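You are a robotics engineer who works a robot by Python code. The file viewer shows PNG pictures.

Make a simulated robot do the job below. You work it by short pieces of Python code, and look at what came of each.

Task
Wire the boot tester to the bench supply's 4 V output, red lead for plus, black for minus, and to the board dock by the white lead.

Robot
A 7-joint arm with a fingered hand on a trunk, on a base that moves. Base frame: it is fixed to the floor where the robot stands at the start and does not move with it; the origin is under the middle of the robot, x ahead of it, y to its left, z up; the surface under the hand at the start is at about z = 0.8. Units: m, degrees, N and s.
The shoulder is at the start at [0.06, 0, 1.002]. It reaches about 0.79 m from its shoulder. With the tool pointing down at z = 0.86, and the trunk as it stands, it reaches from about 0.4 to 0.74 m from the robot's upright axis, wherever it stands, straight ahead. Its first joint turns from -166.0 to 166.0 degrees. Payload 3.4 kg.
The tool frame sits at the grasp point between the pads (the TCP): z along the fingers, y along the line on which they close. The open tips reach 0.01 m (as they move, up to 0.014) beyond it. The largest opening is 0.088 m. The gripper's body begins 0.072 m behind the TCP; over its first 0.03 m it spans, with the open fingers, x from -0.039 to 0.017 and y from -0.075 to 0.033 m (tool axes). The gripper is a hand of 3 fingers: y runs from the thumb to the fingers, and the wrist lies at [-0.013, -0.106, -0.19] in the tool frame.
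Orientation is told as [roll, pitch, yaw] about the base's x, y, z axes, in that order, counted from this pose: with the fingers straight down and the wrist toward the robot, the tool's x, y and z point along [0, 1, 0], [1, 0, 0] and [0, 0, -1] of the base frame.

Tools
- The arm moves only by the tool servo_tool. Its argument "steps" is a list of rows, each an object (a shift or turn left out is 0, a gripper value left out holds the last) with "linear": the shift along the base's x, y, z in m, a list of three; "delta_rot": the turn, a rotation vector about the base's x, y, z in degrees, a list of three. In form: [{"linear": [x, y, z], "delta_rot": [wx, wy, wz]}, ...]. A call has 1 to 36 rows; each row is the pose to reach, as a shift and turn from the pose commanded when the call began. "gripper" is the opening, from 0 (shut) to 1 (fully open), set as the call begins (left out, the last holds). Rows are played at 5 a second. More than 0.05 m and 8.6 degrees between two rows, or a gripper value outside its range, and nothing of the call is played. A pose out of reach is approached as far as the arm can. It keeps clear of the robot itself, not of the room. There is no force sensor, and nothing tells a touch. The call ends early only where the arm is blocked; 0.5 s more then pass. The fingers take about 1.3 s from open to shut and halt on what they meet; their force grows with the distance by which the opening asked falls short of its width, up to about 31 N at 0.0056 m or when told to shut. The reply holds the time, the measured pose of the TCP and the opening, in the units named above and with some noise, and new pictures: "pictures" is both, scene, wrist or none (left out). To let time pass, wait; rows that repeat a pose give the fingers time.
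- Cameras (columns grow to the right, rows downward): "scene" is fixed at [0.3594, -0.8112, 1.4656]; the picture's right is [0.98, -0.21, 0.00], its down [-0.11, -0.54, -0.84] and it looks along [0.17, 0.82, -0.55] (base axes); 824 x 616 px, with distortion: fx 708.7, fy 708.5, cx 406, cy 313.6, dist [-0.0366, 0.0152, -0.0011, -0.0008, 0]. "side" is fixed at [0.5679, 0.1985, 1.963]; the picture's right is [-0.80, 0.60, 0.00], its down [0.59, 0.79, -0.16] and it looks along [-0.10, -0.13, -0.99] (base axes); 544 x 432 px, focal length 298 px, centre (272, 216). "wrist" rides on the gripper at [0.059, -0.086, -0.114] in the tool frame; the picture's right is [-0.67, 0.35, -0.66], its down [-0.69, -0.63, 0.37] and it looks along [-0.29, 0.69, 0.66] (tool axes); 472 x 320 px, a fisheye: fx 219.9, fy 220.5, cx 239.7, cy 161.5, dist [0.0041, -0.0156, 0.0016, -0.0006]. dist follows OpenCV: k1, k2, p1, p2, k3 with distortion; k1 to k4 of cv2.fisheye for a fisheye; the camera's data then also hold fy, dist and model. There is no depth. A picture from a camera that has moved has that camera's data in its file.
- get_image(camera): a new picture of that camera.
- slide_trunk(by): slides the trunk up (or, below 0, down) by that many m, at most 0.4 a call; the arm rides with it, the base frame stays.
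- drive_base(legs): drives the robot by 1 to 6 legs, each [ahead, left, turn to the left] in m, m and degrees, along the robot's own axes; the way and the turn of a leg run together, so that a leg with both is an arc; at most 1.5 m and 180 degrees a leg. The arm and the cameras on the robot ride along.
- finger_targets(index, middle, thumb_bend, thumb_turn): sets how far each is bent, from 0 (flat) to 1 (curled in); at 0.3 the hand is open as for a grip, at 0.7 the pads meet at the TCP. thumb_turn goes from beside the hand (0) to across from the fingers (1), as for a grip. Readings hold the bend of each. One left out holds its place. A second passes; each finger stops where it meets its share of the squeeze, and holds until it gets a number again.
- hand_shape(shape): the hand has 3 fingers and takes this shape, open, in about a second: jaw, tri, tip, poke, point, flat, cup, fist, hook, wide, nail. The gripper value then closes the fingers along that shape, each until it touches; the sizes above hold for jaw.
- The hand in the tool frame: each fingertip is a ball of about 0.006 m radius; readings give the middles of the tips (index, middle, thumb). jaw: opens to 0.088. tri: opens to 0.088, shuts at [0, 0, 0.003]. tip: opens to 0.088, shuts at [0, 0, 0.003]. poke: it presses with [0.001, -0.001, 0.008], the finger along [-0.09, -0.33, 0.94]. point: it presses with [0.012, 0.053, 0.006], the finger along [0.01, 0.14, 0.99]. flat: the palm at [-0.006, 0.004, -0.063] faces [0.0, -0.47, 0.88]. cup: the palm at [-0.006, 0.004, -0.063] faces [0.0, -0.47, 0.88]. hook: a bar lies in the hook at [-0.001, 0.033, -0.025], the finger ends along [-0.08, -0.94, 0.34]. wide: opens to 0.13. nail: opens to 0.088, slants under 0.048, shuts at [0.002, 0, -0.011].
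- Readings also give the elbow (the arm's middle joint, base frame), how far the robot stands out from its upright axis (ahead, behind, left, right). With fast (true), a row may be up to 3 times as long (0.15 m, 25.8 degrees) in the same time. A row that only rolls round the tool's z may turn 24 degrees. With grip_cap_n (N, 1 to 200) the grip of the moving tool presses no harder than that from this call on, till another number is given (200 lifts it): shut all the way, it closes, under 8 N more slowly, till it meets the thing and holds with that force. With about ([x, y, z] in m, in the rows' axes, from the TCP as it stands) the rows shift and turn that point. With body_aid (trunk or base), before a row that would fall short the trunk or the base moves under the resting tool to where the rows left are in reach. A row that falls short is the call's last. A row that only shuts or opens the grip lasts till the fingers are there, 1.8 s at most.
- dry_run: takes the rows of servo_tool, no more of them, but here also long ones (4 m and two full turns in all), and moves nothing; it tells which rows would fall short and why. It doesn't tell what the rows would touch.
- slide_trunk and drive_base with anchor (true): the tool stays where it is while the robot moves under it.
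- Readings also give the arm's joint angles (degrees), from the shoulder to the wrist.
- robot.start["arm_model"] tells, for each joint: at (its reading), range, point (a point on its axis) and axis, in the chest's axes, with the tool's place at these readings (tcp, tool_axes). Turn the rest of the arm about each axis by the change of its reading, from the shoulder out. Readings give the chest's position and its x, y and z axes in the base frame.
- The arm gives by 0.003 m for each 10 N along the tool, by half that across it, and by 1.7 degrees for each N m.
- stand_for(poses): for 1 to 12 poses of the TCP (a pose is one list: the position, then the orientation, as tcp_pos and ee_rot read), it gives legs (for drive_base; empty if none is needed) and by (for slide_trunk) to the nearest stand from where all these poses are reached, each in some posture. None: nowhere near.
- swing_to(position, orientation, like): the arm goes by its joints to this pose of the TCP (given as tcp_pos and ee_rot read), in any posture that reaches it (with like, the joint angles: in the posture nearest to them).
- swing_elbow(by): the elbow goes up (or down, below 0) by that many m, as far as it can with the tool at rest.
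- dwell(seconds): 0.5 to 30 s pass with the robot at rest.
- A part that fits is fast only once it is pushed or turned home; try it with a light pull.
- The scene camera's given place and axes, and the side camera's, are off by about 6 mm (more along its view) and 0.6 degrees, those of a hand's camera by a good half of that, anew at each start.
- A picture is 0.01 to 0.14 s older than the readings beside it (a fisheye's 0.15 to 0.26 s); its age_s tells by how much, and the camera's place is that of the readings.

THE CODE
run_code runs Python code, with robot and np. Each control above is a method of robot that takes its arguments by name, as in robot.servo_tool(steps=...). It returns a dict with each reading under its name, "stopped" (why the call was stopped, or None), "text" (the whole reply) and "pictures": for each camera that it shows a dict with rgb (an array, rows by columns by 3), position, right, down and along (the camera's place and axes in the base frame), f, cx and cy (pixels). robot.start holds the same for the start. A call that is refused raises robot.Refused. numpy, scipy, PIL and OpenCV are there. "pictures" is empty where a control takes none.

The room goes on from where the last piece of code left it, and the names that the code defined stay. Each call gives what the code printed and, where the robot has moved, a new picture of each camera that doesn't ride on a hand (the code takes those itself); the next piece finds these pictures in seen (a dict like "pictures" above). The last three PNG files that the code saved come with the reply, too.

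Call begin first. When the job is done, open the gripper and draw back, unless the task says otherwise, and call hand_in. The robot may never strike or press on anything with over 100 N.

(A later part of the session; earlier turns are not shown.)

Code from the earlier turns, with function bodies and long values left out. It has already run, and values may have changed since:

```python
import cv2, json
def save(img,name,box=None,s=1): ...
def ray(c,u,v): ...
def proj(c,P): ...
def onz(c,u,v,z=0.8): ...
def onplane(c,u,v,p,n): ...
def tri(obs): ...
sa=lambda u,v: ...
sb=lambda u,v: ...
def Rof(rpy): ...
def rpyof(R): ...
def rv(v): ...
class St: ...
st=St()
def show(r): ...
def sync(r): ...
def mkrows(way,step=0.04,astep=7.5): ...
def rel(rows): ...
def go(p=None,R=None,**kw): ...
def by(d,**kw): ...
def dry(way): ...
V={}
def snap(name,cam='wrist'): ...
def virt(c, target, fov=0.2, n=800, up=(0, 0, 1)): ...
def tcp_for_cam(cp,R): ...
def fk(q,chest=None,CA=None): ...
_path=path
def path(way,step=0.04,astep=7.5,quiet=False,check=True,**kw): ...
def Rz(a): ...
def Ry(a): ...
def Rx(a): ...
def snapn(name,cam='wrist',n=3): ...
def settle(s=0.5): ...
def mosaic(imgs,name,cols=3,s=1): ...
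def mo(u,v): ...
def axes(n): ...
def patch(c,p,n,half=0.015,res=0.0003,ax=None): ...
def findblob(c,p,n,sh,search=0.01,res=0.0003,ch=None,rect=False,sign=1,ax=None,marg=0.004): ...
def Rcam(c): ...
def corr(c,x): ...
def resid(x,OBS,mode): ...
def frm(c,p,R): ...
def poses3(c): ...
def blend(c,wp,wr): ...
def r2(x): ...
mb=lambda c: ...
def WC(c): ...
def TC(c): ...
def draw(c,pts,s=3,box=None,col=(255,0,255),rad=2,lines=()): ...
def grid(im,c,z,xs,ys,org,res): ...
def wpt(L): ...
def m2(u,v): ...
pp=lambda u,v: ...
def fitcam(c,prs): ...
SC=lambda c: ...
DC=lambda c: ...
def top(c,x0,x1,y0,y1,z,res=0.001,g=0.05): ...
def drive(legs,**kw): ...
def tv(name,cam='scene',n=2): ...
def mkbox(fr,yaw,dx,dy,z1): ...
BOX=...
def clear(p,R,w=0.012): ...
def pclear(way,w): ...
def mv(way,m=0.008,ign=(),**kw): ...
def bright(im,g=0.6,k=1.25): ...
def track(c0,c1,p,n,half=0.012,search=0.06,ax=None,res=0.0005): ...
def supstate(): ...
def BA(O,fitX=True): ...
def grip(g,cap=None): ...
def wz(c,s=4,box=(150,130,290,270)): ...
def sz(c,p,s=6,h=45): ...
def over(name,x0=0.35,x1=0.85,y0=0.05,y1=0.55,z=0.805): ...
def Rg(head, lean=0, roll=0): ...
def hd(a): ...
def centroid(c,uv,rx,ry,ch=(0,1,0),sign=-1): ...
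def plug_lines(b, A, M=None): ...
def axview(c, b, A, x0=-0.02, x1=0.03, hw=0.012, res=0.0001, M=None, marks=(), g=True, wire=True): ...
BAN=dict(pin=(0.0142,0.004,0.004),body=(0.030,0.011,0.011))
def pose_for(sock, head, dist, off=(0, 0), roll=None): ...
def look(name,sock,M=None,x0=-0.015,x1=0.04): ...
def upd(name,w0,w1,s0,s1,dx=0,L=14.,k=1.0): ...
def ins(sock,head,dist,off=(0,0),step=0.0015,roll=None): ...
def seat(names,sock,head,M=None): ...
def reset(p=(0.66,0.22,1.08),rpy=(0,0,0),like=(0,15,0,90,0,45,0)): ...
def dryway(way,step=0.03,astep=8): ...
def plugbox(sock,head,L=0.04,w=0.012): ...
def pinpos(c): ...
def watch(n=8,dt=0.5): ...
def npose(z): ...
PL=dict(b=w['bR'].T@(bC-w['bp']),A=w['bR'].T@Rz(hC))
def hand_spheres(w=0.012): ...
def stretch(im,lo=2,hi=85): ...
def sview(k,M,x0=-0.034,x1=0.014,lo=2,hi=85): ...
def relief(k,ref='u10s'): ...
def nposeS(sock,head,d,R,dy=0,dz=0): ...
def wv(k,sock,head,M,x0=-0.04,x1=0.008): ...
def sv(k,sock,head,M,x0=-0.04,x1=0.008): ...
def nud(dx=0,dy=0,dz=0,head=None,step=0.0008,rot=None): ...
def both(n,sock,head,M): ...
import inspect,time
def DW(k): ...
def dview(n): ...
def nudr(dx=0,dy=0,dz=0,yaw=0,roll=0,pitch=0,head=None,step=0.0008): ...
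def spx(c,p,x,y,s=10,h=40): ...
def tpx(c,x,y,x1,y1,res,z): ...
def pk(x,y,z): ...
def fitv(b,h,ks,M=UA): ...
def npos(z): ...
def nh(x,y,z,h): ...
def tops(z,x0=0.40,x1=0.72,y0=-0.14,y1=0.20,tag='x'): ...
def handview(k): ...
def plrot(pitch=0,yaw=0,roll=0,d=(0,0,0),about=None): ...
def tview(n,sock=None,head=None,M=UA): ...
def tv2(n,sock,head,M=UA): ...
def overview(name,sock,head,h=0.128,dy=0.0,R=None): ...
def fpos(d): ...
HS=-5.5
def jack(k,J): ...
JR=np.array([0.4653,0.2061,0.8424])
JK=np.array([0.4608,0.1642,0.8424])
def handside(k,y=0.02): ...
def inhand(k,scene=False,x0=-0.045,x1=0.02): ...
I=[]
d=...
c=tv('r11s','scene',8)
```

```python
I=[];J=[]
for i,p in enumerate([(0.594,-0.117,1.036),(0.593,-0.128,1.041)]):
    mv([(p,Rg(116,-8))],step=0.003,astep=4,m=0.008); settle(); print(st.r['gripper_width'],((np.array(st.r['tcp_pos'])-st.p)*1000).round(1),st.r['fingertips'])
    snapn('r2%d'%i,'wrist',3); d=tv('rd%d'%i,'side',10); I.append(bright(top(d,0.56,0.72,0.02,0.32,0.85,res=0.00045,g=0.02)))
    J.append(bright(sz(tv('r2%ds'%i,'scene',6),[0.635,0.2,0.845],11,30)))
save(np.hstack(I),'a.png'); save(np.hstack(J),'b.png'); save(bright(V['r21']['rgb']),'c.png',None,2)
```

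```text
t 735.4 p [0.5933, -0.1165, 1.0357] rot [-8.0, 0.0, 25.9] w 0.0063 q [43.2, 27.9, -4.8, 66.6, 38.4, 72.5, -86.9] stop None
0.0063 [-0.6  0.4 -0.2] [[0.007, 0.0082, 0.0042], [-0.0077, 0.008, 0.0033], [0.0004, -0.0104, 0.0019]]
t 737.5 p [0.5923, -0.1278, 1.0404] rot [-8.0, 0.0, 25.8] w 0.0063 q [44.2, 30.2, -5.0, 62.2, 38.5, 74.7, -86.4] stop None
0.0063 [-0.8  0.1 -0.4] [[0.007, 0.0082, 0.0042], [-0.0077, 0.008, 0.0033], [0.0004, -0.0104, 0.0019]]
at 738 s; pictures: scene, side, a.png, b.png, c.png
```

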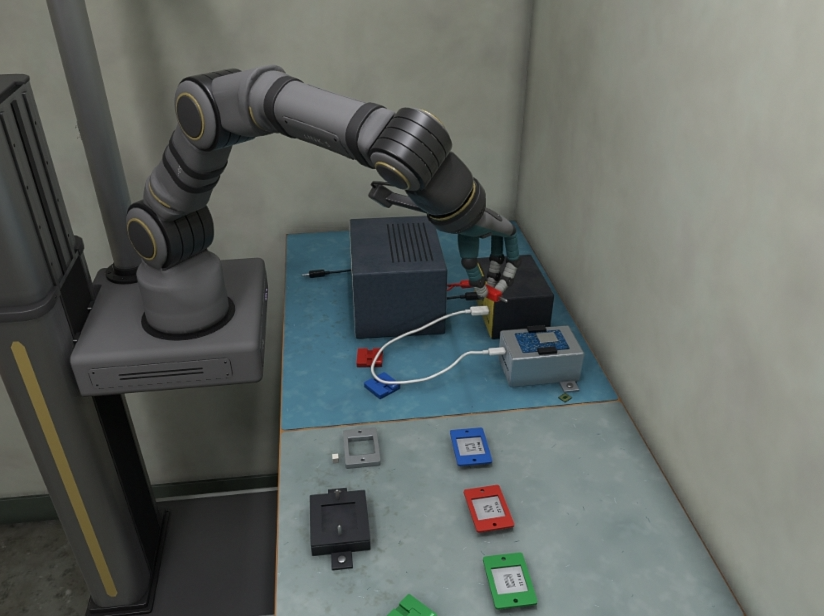

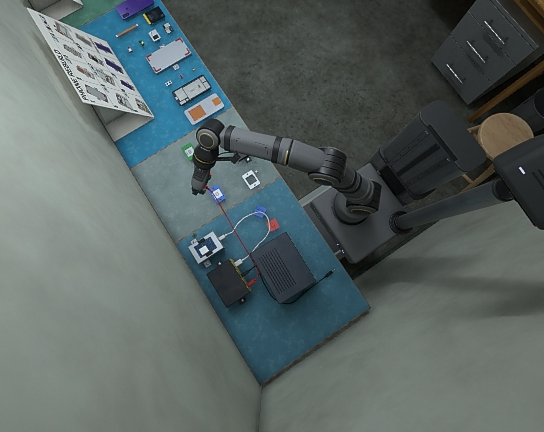

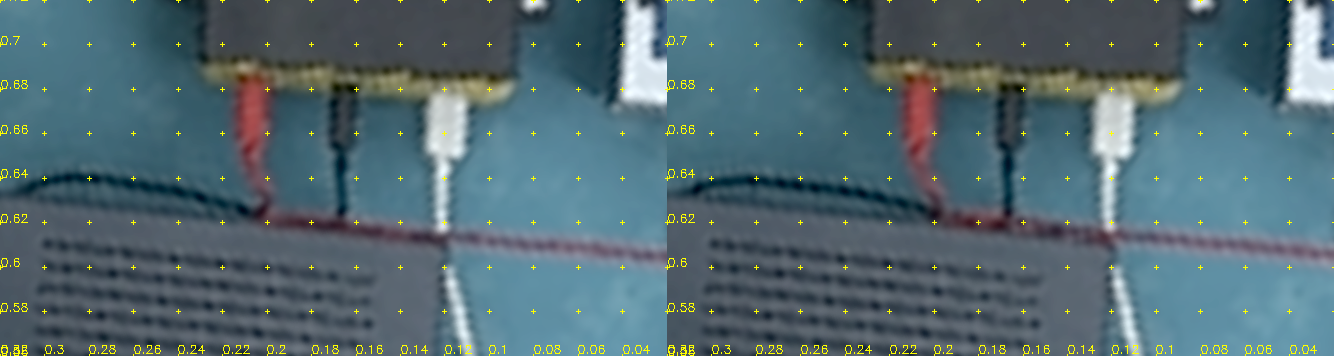

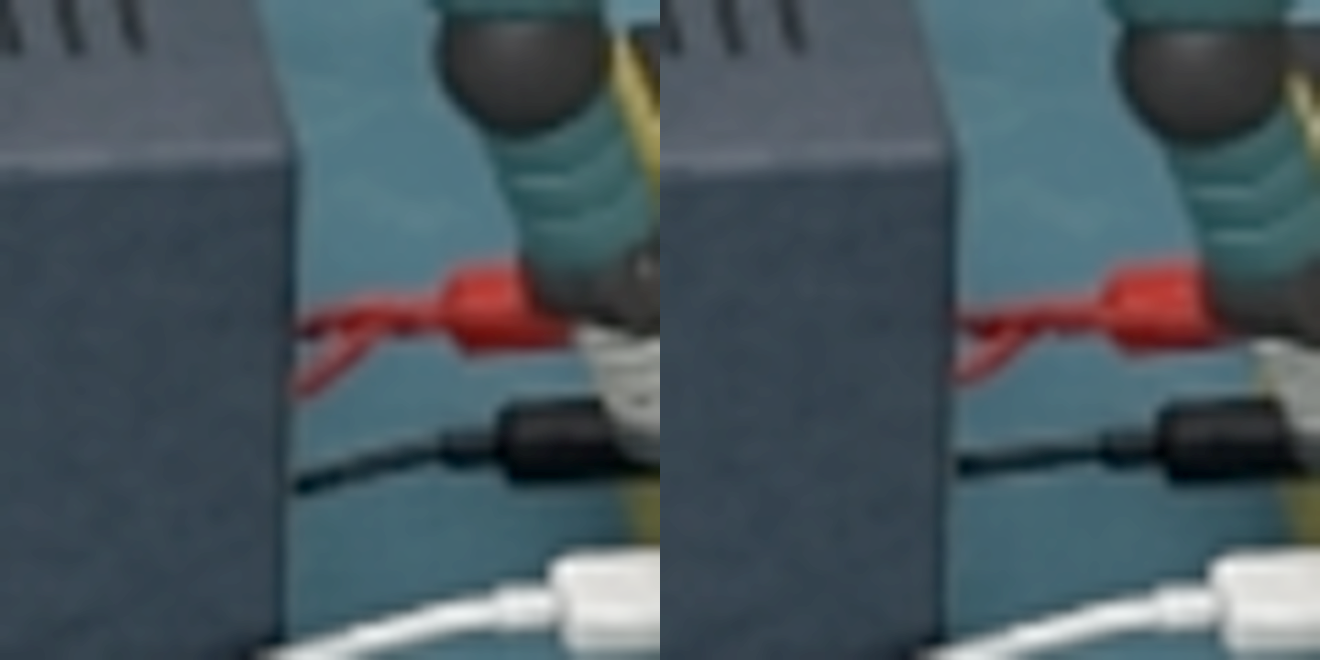

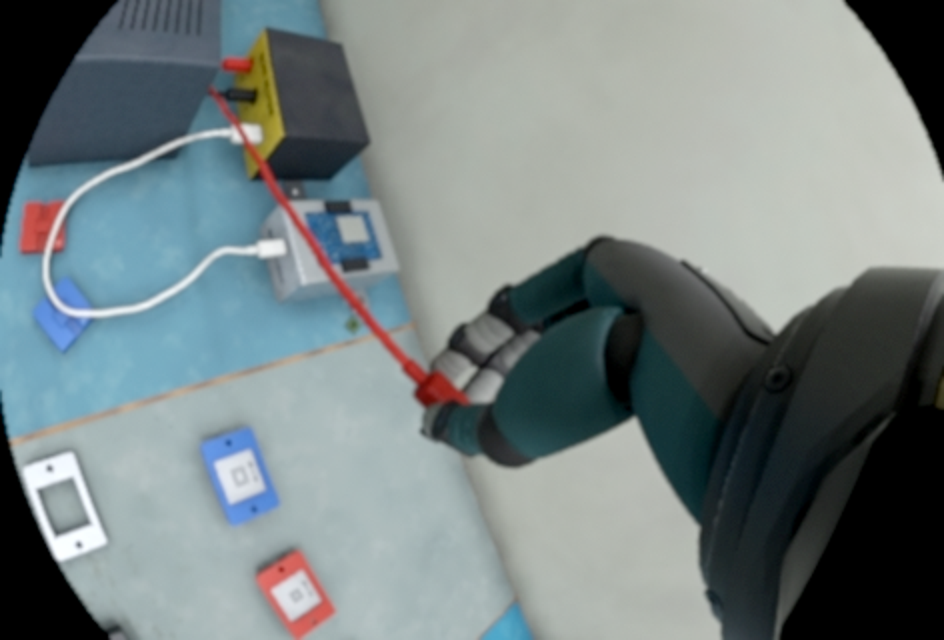

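```python
mv([([0.59,-0.07,0.98],Rg(130,-8)),([0.55,-0.02,0.92],Rg(155,-8)),([0.50,0.04,0.905],Rg(172,-8)),([0.46,0.06,0.90],Rg(175,-8))],step=0.008,astep=4,m=0.008); settle(); print(st.r['gripper_width'],st.r['elbow'])
snapn('r22','wrist',4); snapn('r22s','scene',8)
mosaic([inhand('r22'),inhand('r22',1)],'b.png',2,1.05)
save(bright(V['r22']['rgb']),'a.png',None,2)
```

```text
t 746.8 p [0.4597, 0.0602, 0.9004] rot [-8.1, 0.2, 85.1] w 0.0062 q [46.9, 10.4, 5.1, 116.9, 32.1, 76.1, -147.7] stop None
0.0062 [0.2483, 0.1424, 1.253]
at 747 s; pictures: scene, side, b.png, a.png
```

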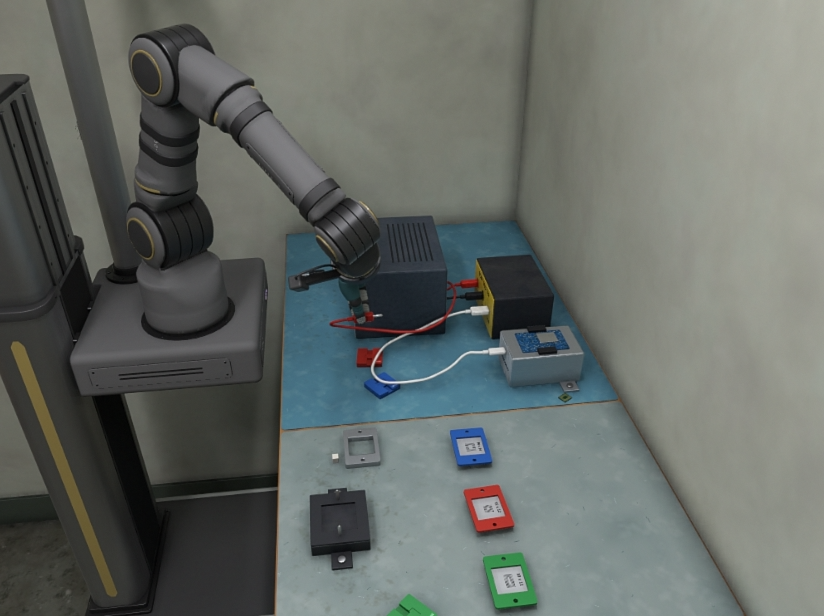

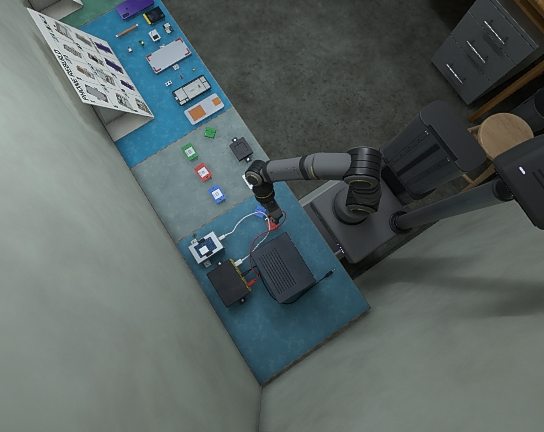

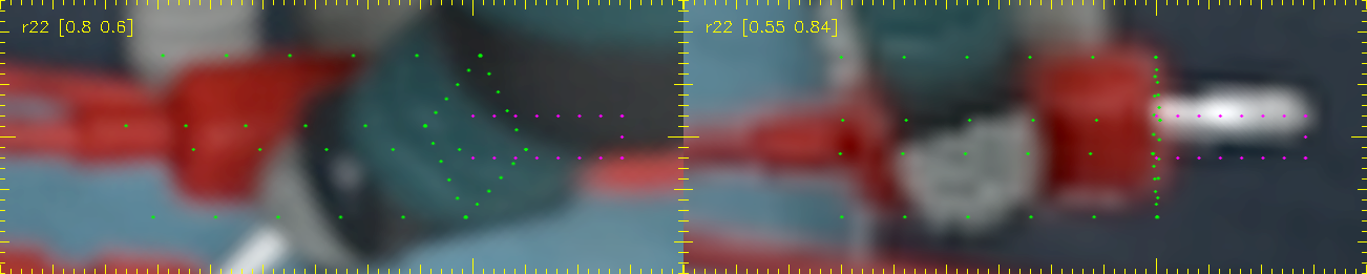

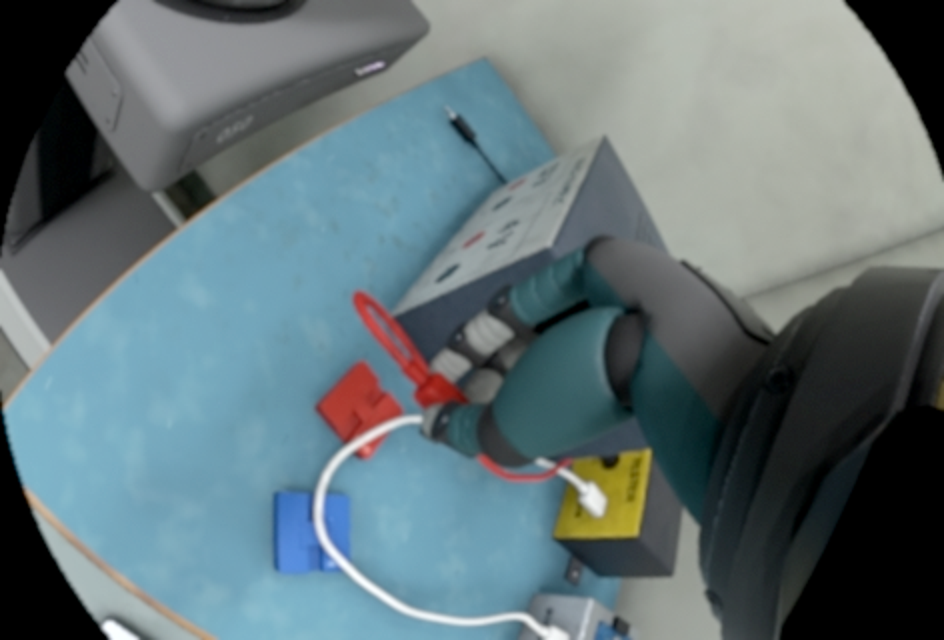

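```python
p0,R0=st.p.copy(),st.R.copy()
drive([[-0.16,-0.10,0]],anchor=True); print(st.p,rpyof(st.R),st.r['joint angles'],st.r['elbow'],st.r['gripper_width'])
go(p0,R0,step=0.004); settle()
snapn('r23','wrist',4); snapn('r23s','scene',8)
mosaic([inhand('r23'),inhand('r23',1)],'b.png',2,1.05)
for J in (JR,JK): print(jack('r23',J)[1:],jack('r22',J)[1:])
```

```text
None [-0.0355, 0.1197, -3.7] [-0.032, 0.1193, 1.0001] [0.9979, -0.064, 0.0001] [0.4598, 0.0597, 0.8993] [-8.0, 0.0, 85.2]
[0.4598 0.0598 0.8991] [-8.   0.  85.2] [28.6, 28.7, 14.0, 91.8, 33.8, 67.5, -123.0] [0.1646, 0.043, 1.2159] 0.0054
t 755.2 p [0.4603, 0.0609, 0.9003] rot [-0.1, 0.0, 0.2] w 0.0053 q [9.6, 7.2, 1.5, 120.8, 24.2, 16.9, -32.9] stop None
(0.44804540276527405, array([ 0.  , -5.96,  1.11])) (0.9086676239967346, array([ 0.  , -0.16,  1.33]))
(0.2339249551296234, array([-0.  , -8.26,  4.8 ])) (0.9431461095809937, array([-0.  , -0.14,  1.57]))
at 756 s; pictures: scene, side, b.png
```

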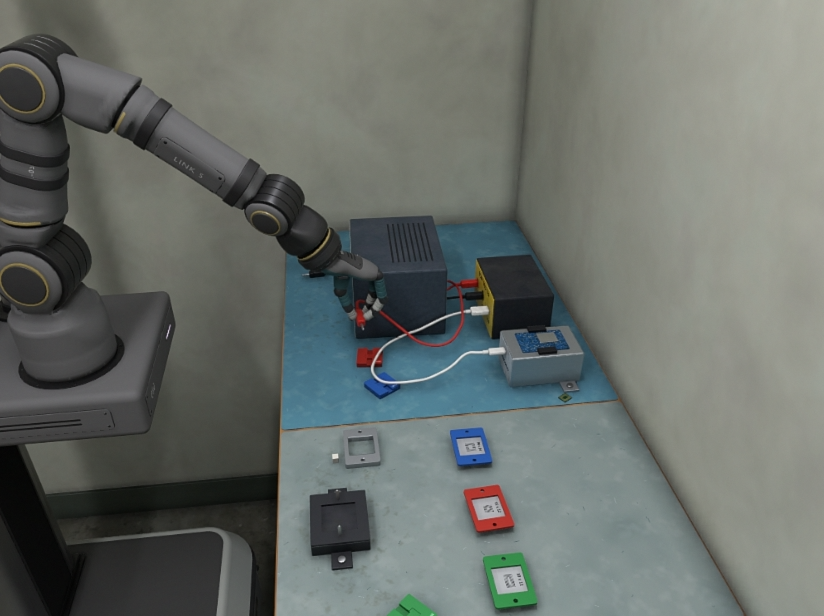

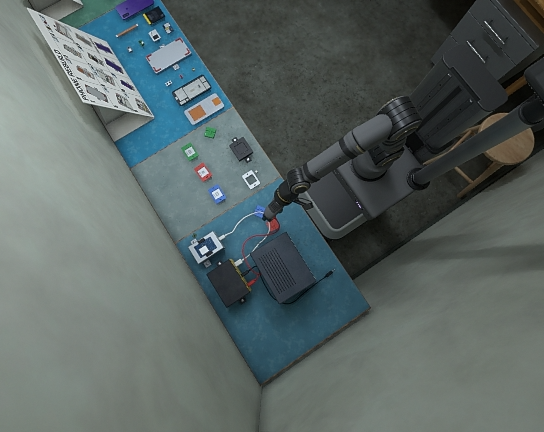

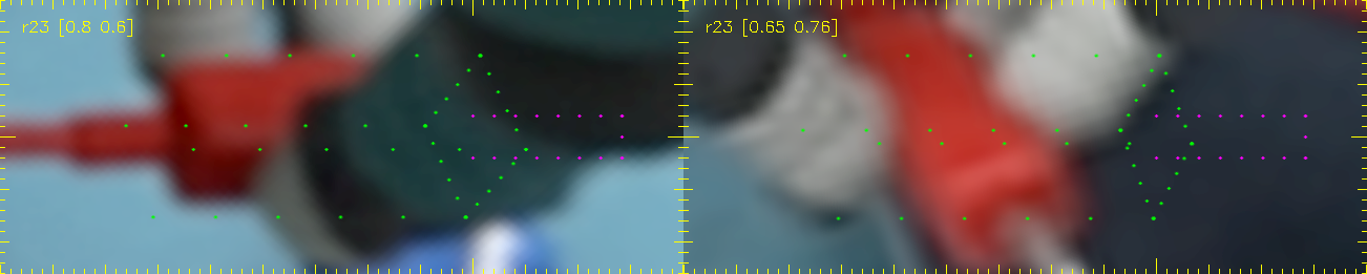

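```python
Rwant=R0.copy(); pwant=p0.copy()
R0=np.array([[0,1,0],[1,0,0],[0,0,-1.]]).T
import types
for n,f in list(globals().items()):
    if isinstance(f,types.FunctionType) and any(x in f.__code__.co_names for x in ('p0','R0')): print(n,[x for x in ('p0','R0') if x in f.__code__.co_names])
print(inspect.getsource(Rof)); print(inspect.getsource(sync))
settle(); sync(st.r); print(st.p,rpyof(st.R),rpyof(Rwant))
# globals that my helpers rely on
used=set()
for n,f in list(globals().items()):
    if isinstance(f,types.FunctionType): used|={x for x in f.__code__.co_names if x in globals() and not isinstance(globals()[x],(types.FunctionType,types.ModuleType,type))}
print(sorted(used))
```

```text
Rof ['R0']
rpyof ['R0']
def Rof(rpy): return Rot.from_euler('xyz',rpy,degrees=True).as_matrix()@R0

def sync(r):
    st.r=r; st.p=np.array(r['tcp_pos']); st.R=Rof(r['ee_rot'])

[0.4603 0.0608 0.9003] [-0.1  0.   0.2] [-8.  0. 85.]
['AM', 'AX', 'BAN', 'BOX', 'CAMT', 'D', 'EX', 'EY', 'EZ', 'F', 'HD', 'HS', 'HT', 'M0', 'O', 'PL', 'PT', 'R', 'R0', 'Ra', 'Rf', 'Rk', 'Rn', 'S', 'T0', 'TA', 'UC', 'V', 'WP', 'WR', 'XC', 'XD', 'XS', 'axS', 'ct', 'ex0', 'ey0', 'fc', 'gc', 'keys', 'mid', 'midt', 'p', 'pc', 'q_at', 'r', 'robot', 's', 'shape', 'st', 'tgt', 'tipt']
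at 756 s; pictures: scene, side
```

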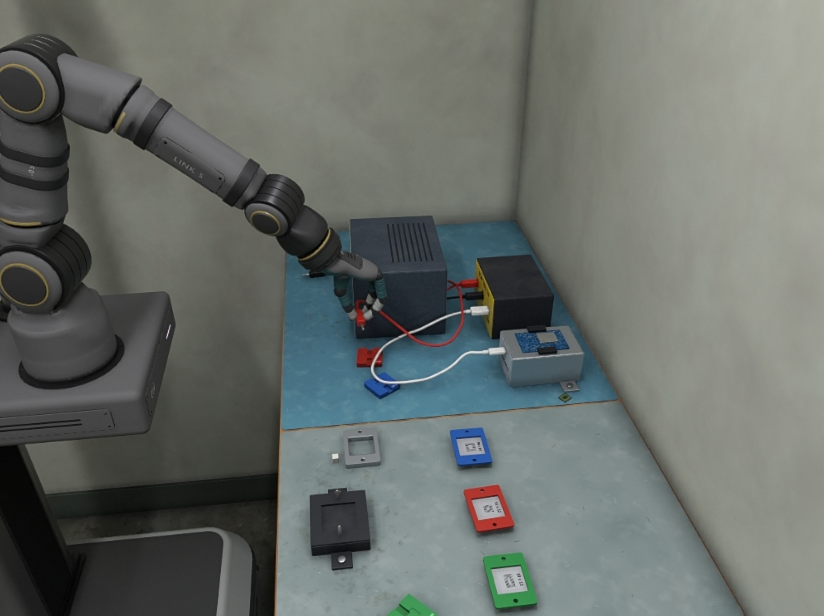

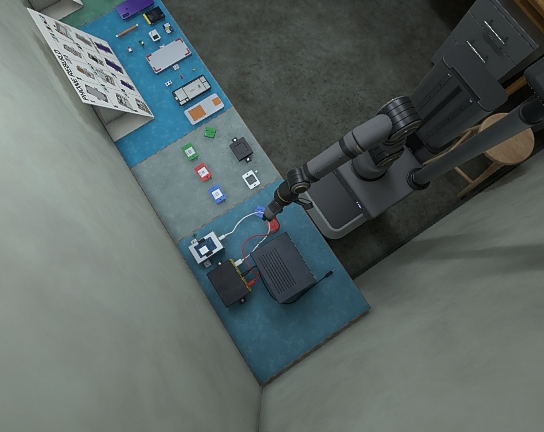

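```python
st.p=np.array([0.46,0.06,0.90]); st.R=Rof([0,0,0])
snapn('r23','wrist',4); snapn('r23s','scene',10)
mv([(pwant,Rg(120,-8))],step=0.008,astep=4); settle(); snapn('r24','wrist',4); snapn('r24s','scene',10)
mv([(pwant,Rwant)],step=0.008,astep=4); settle(); snapn('r25','wrist',4); snapn('r25s','scene',10)
mosaic([inhand(k,sc_) for k in ['r23','r24','r25'] for sc_ in (0,1)],'b.png',2,1.05)
for J in (JR,JK): print(jack('r25',J)[1:])
```

```text
t 758.4 p [0.4604, 0.0604, 0.9013] rot [-7.9, 0.1, 30.0] w 0.0068 q [22.9, 10.4, 11.0, 117.1, 44.2, 28.0, -83.9] stop None
t 762.1 p [0.4605, 0.0604, 0.8991] rot [-8.1, 0.1, 84.7] w 0.0047 q [29.4, 28.5, 14.9, 92.3, 33.6, 66.9, -122.5] stop None
(0.9069044589996338, array([ 0.  ,  1.58, -0.91]))
(0.9413137435913086, array([ 0.  ,  0.94, -0.21]))
at 763 s; pictures: scene, side, b.png
```

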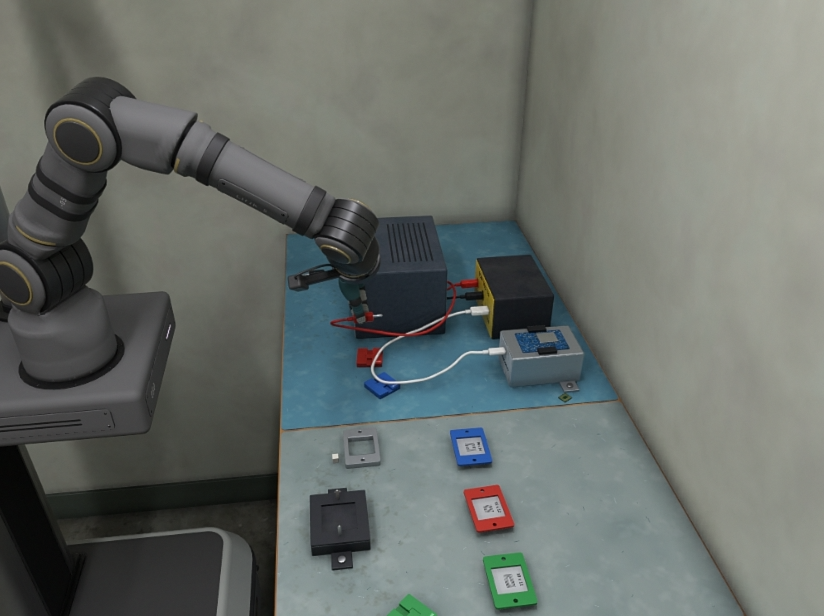

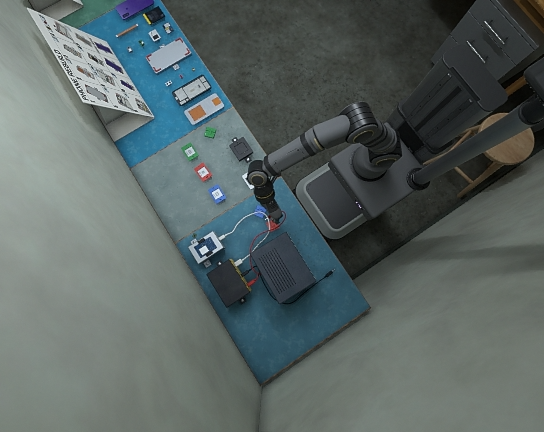

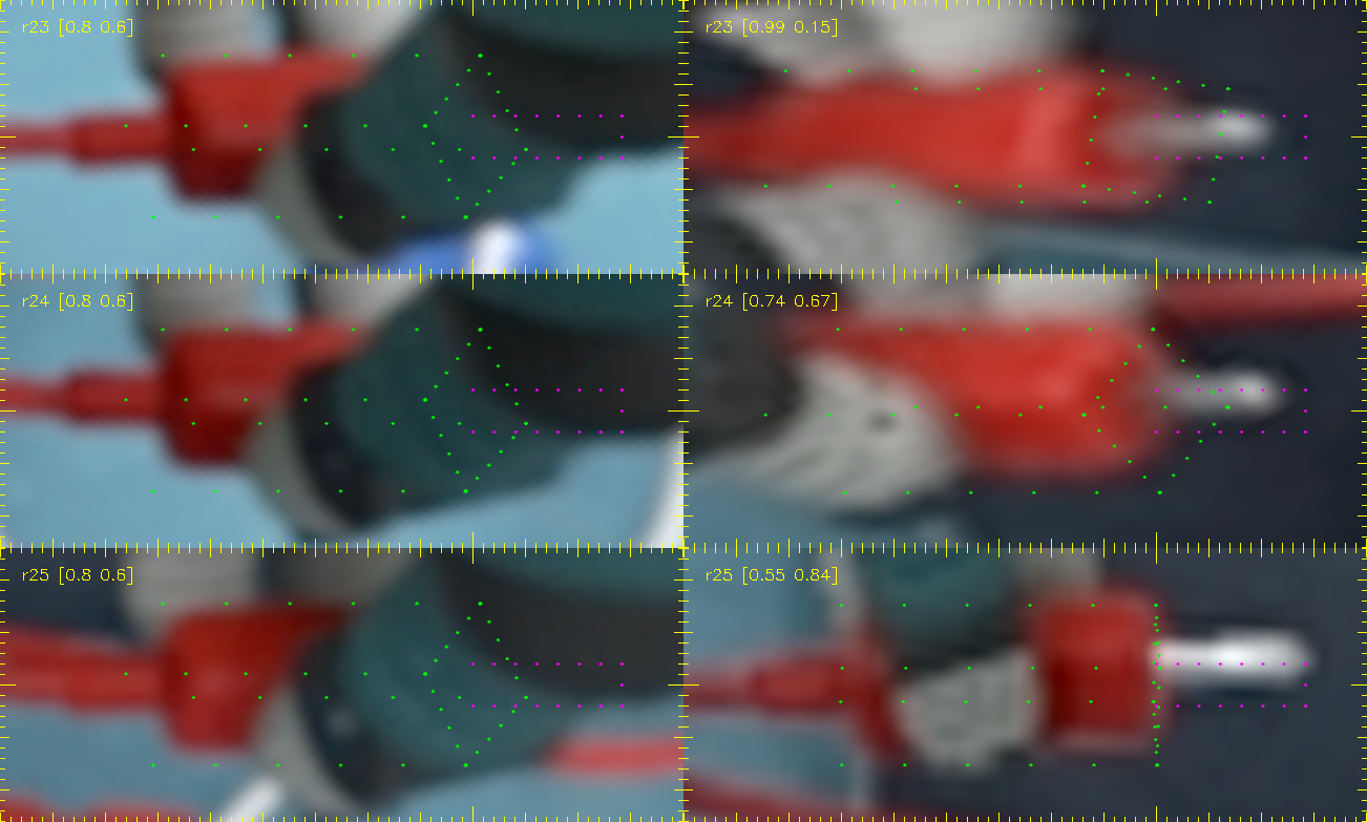

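```python
rear=PL['b']-PL['A'][:,0]*0.024
plrot(2.8,0.8,0,(0,0.1,-0.2),about=rear)
p_,R_=pose_for(JR,HS,0.022); print(p_,rpyof(R_),{k:round(float(v),4) for k,v in clear(*pose_for(JR,HS,-0.002),0.006).items() if v<0.05})
mv([([0.425,0.08,0.89],R_),([0.418,0.13,0.87],R_),([0.421,0.175,0.855],R_)],step=0.006,astep=3,m=0.008); settle(); print(st.r['gripper_width'],st.r['elbow'])
snapn('r26','wrist',4); snapn('r26s','scene',8)
for J in (JR,JK): print(jack('r26',J)[1:])
mosaic([inhand('r26'),inhand('r26',1)],'b.png',2,1.05)
save(bright(V['r26']['rgb']),'a.png',None,2)
```

```text
[-0.0175 -0.0006  0.008 ] [-0.9958  0.014   0.0906]
[0.4254 0.2108 0.8488] [-5.2001  0.0195 83.7003] {'supply': -0.0039, 'table': 0.0388}
t 768.0 p [0.4221, 0.1747, 0.8556] rot [-5.1, -0.1, 83.7] w 0.0051 q [21.7, 22.9, 20.9, 110.8, 39.3, 50.1, -118.3] stop None
0.0052 [0.152, 0.0704, 1.2279]
(-0.049591369926929474, array([0. , 8.7, 4.8]))
(0.7814820408821106, array([ 0.  , -0.68,  0.23]))
at 769 s; pictures: scene, side, b.png, a.png
```

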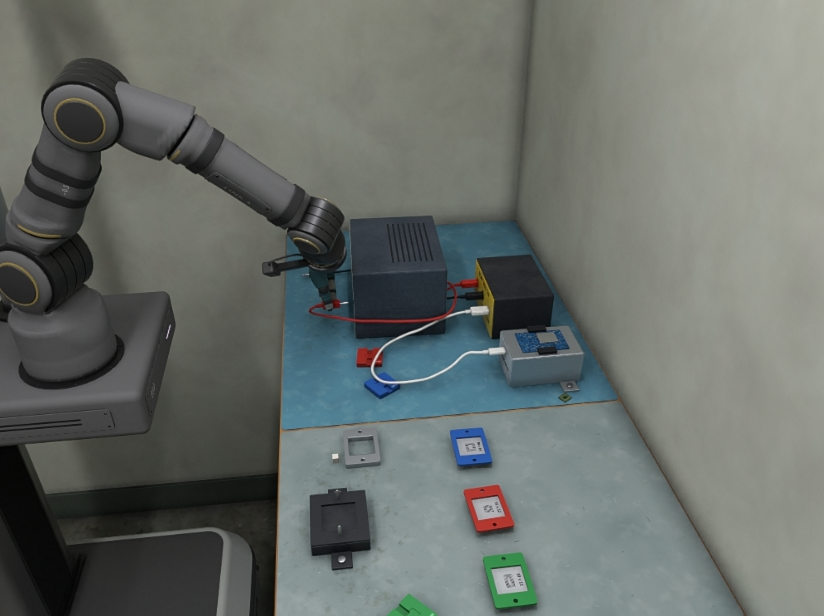

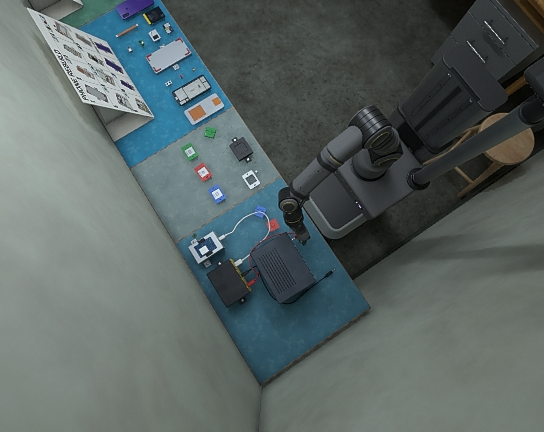

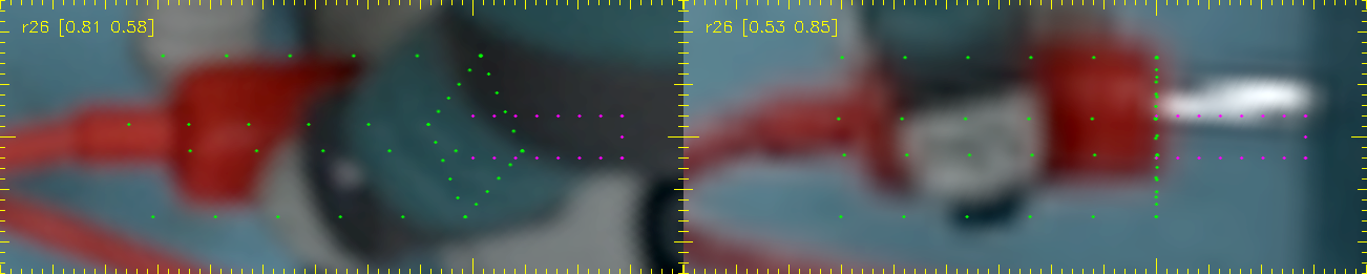

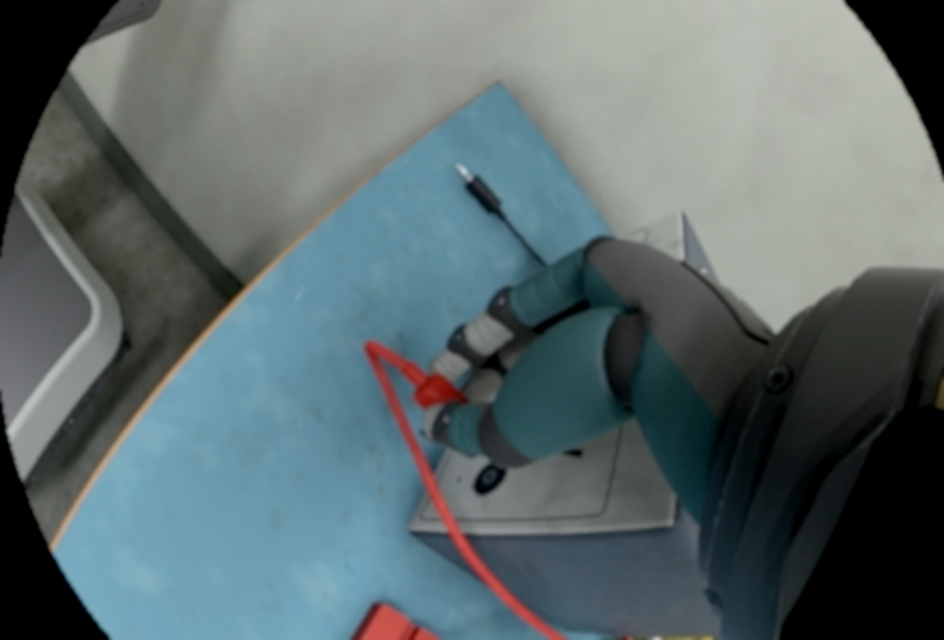

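```python
rear=PL['b']-PL['A'][:,0]*0.030
plrot(2.4,1.2,0,(0,0.3,0.3),about=rear)
p_,R_=pose_for(JR,HS,0.019); print(p_,rpyof(R_),[{k:round(float(v),4) for k,v in clear(*pose_for(JR,HS,dd),0.006).items() if v<0.03} for dd in (0.019,0.008,0.005,0.0)])
mv([(p_+[-0.002,-0.01,0.002],R_),(p_,R_)],step=0.004,astep=2,m=0.006); settle(); print(st.r['gripper_width'],st.r['fingertips'])
I=[]
for k in ['r27','r28']:
    settle(); snapn(k,'wrist',4); snapn(k+'s','scene',8); w=WC(k)
    print(jack(k,JK)[1:], 'base rel',(Rz(HS).T@(w['bp']+w['bR']@PL['b']-JR)*1000).round(2))
    I+=[inhand(k),inhand(k,1)]
mosaic(I,'b.png',2,1.05)
save(bright(wz(V['r28'],4,(150,130,330,290))),'a.png')
```

```text
[-0.0176  0.0004  0.0065] [-0.9982  0.0349  0.0488]
[0.4286 0.2099 0.848 ] [-2.8008  0.0781 82.5022] [{'supply': 0.0073}, {'supply': -0.0017}, {'supply': -0.0036}, {'supply': -0.0058}]
t 771.8 p [0.43, 0.21, 0.8474] rot [-3.0, -0.1, 82.6] w 0.0052 q [16.8, 25.9, 21.7, 108.3, 38.5, 47.3, -111.6] stop None
0.0052 [[0.0076, 0.0081, 0.0039], [-0.0065, 0.0076, 0.0027], [0.0005, -0.0111, 0.0032]]
(0.9831483364105225, array([-0.  , -0.27, -0.45])) base rel [-18.29   0.08  -0.32]
(0.9834833741188049, array([-0.  , -0.27, -0.46])) base rel [-18.29   0.08  -0.32]
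at 774 s; pictures: scene, side, b.png, a.png
```

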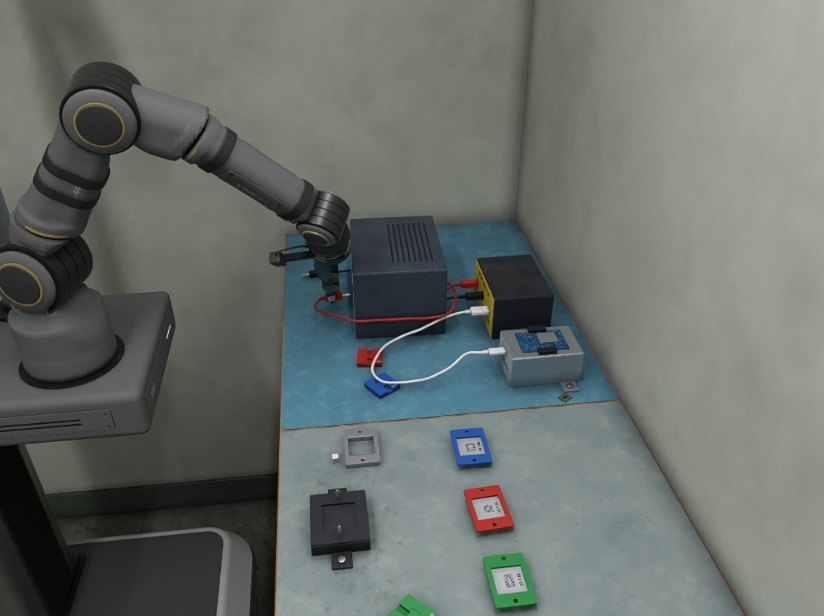

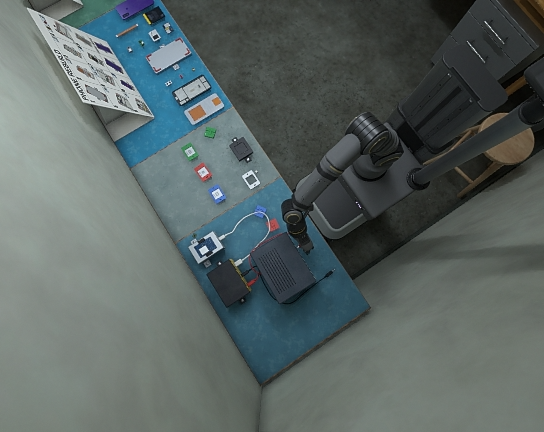

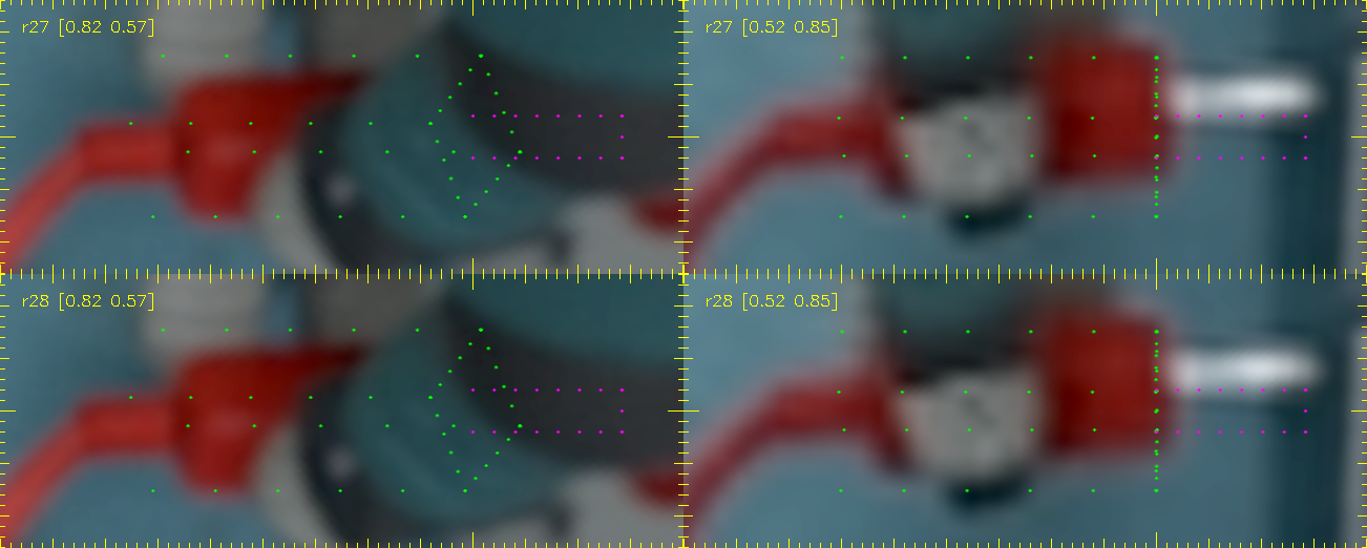

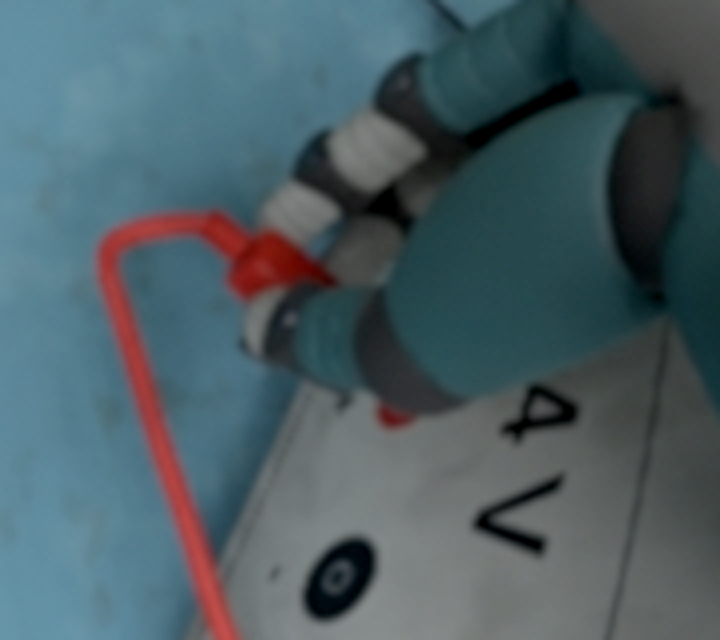

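```python
c=SC('r28s'); u,v=proj(c,[0.45,0.19,0.89])[0].round().astype(int); h=55; s_=9
im=np.ascontiguousarray(bright(cv2.resize(np.asarray(c['rgb'])[v-h:v+h,u-h:u+h],None,fx=s_,fy=s_,interpolation=cv2.INTER_CUBIC)))
def dr(P,col):
    q=(proj(c,P)[0]-[u-h,v-h]+0.5)*s_-0.5; cv2.drawMarker(im,(int(q[0]),int(q[1])),col,0,8)
for y in np.arange(0,0.13,0.02): dr(BOX['supply']['o']+Rz(HS)@np.array([0,y,0.123]),(0,255,0))
dr(JR,(255,255,0)); dr(JK,(255,255,0))
w=WC('r28')
for P in [(-0.024,0,-0.078),(-0.024,0.02,-0.078),(-0.024,-0.03,-0.078),(-0.039,-0.03,-0.1),(-0.039,-0.06,-0.1)]: dr(w['bp']+w['bR']@np.array(P),(255,0,255))
save(im,'a.png')
```

```text
at 774 s; pictures: a.png
```

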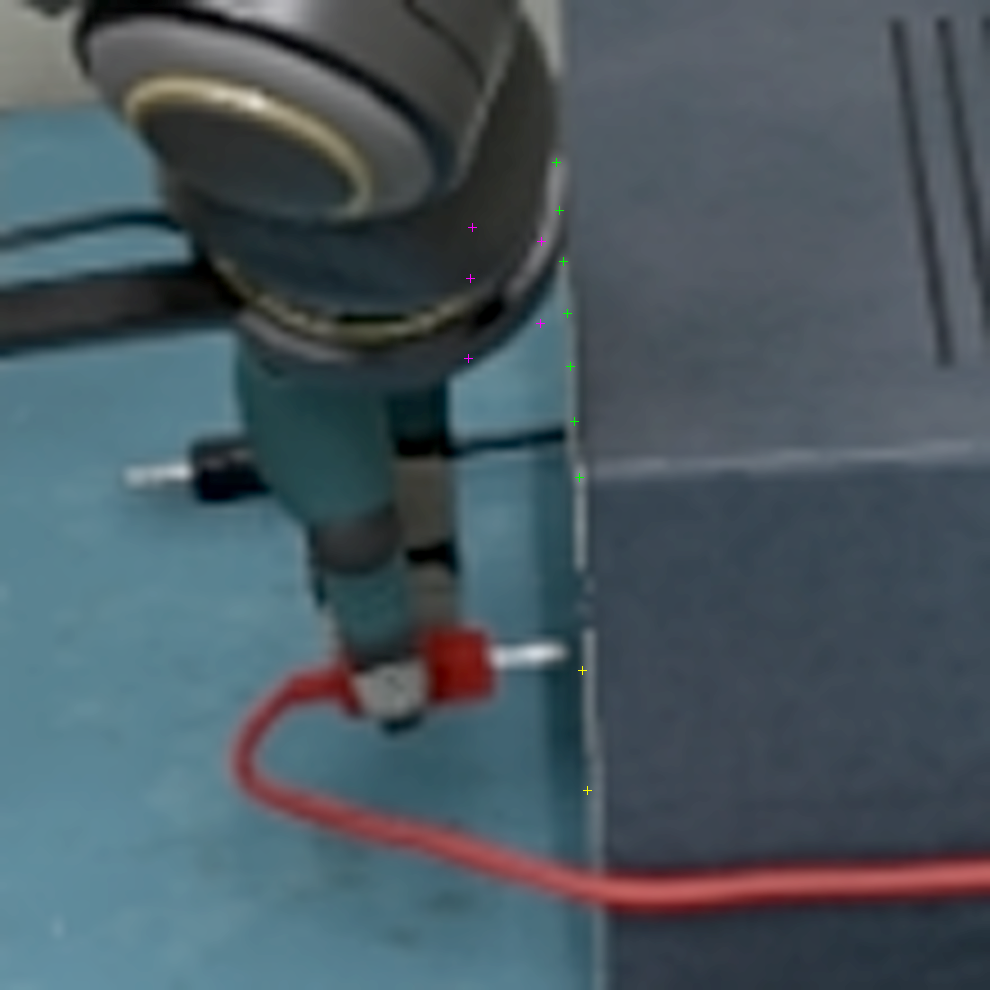

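```python
gp=PL['b']-PL['A'][:,0]*0.018
plrot(3.0,2.3,0,(0.7,0,0),about=gp)
tipT=PL['b']+PL['A'][:,0]*0.0142
Ri=Rz(-2.0)@st.R
def tippos(depth,dy=0,dz=0,R=None):
    R=Ri if R is None else R
    return JR+Rz(HS)@np.array([depth,dy,dz])/1000-R@tipT
def rview(k):
    snapn(k,'wrist',3); snapn(k+'s','scene',6); w=WC(k)
    a=axview(w,JR,Rz(HS),-0.06,0.004,0.012,M=BAN)[0]; b=axview(SC(k+'s'),JR,Rz(HS),-0.06,0.004,0.012,M=BAN)[0]
    cv2.putText(a,k,(20,30),0,0.6,(255,255,0),1); return np.vstack([a,b])
def step(depth,dy=0,dz=0,R=None,st_=0.001):
    R=Ri if R is None else R
    _path([(tippos(depth,dy,dz,R),R)],step=st_,astep=1,quiet=True); settle(); r=st.r
    print(depth,'dev mm',(Rz(HS).T@(np.array(r['tcp_pos'])-st.p)*1000).round(1),r['fingertips'],r['gripper_width'])
I=[]
step(-2); I.append(rview('r29')); print(jack('r29',JK)[1:])
step(3); I.append(rview('r30'))
mosaic(I,'a.png',2,1.08)
```

```text
[-0.0183  0.0011  0.0056] [-0.9972  0.0748 -0.0037]
-2 dev mm [0.7 0.2 1.6] [[0.0076, 0.0081, 0.0039], [-0.0065, 0.0076, 0.0027], [0.0005, -0.0111, 0.0032]] 0.0052
(0.9828982353210449, array([-0.  , -0.41,  0.52]))
3 dev mm [-1.4  1.4 -0. ] [[0.0091, 0.0079, 0.0043], [-0.0065, 0.0076, 0.0027], [0.001, -0.0103, 0.0023]] 0.0055
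at 779 s; pictures: scene, side, a.png
```

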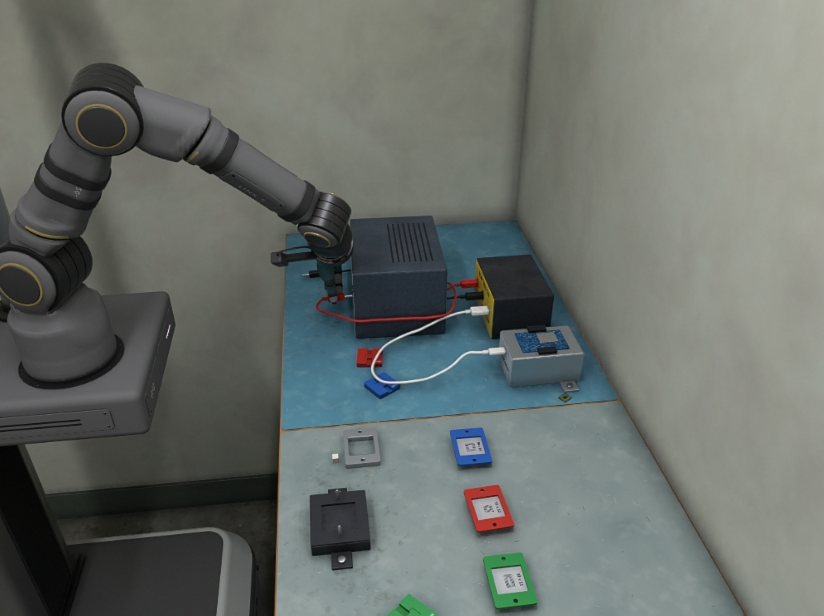

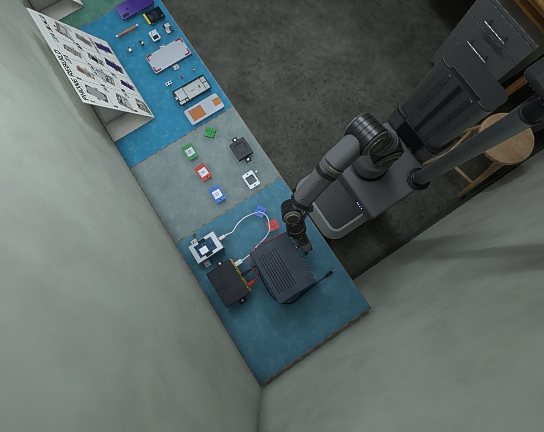

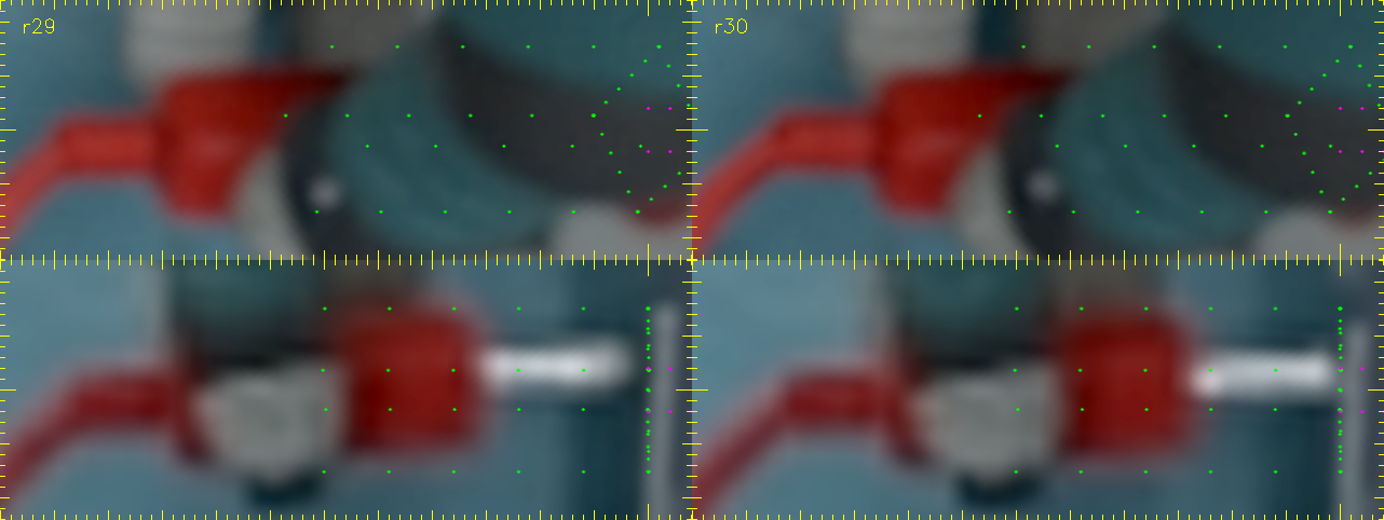

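```python
I=[]
step(-2.5); step(-2.5,1.6,-1.5); I.append(rview('r31'))
step(3,1.6,-1.5); I.append(rview('r32'))
mosaic(I,'a.png',2,1.08)
```

```text
-2.5 dev mm [0.8 0.4 1.5] [[0.0067, 0.0076, 0.003], [-0.0081, 0.0082, 0.003], [-0.0004, -0.0112, 0.0014]] 0.0069
-2.5 dev mm [ 1.7 -0.2  1.5] [[0.0067, 0.0076, 0.003], [-0.0081, 0.0082, 0.003], [-0.0004, -0.0112, 0.0014]] 0.0069
3 dev mm [0.3 0.1 0.9] [[0.0084, 0.0079, 0.004], [-0.0081, 0.0088, 0.0038], [-0.0005, -0.0113, 0.0018]] 0.0066
at 786 s; pictures: scene, side, a.png
```

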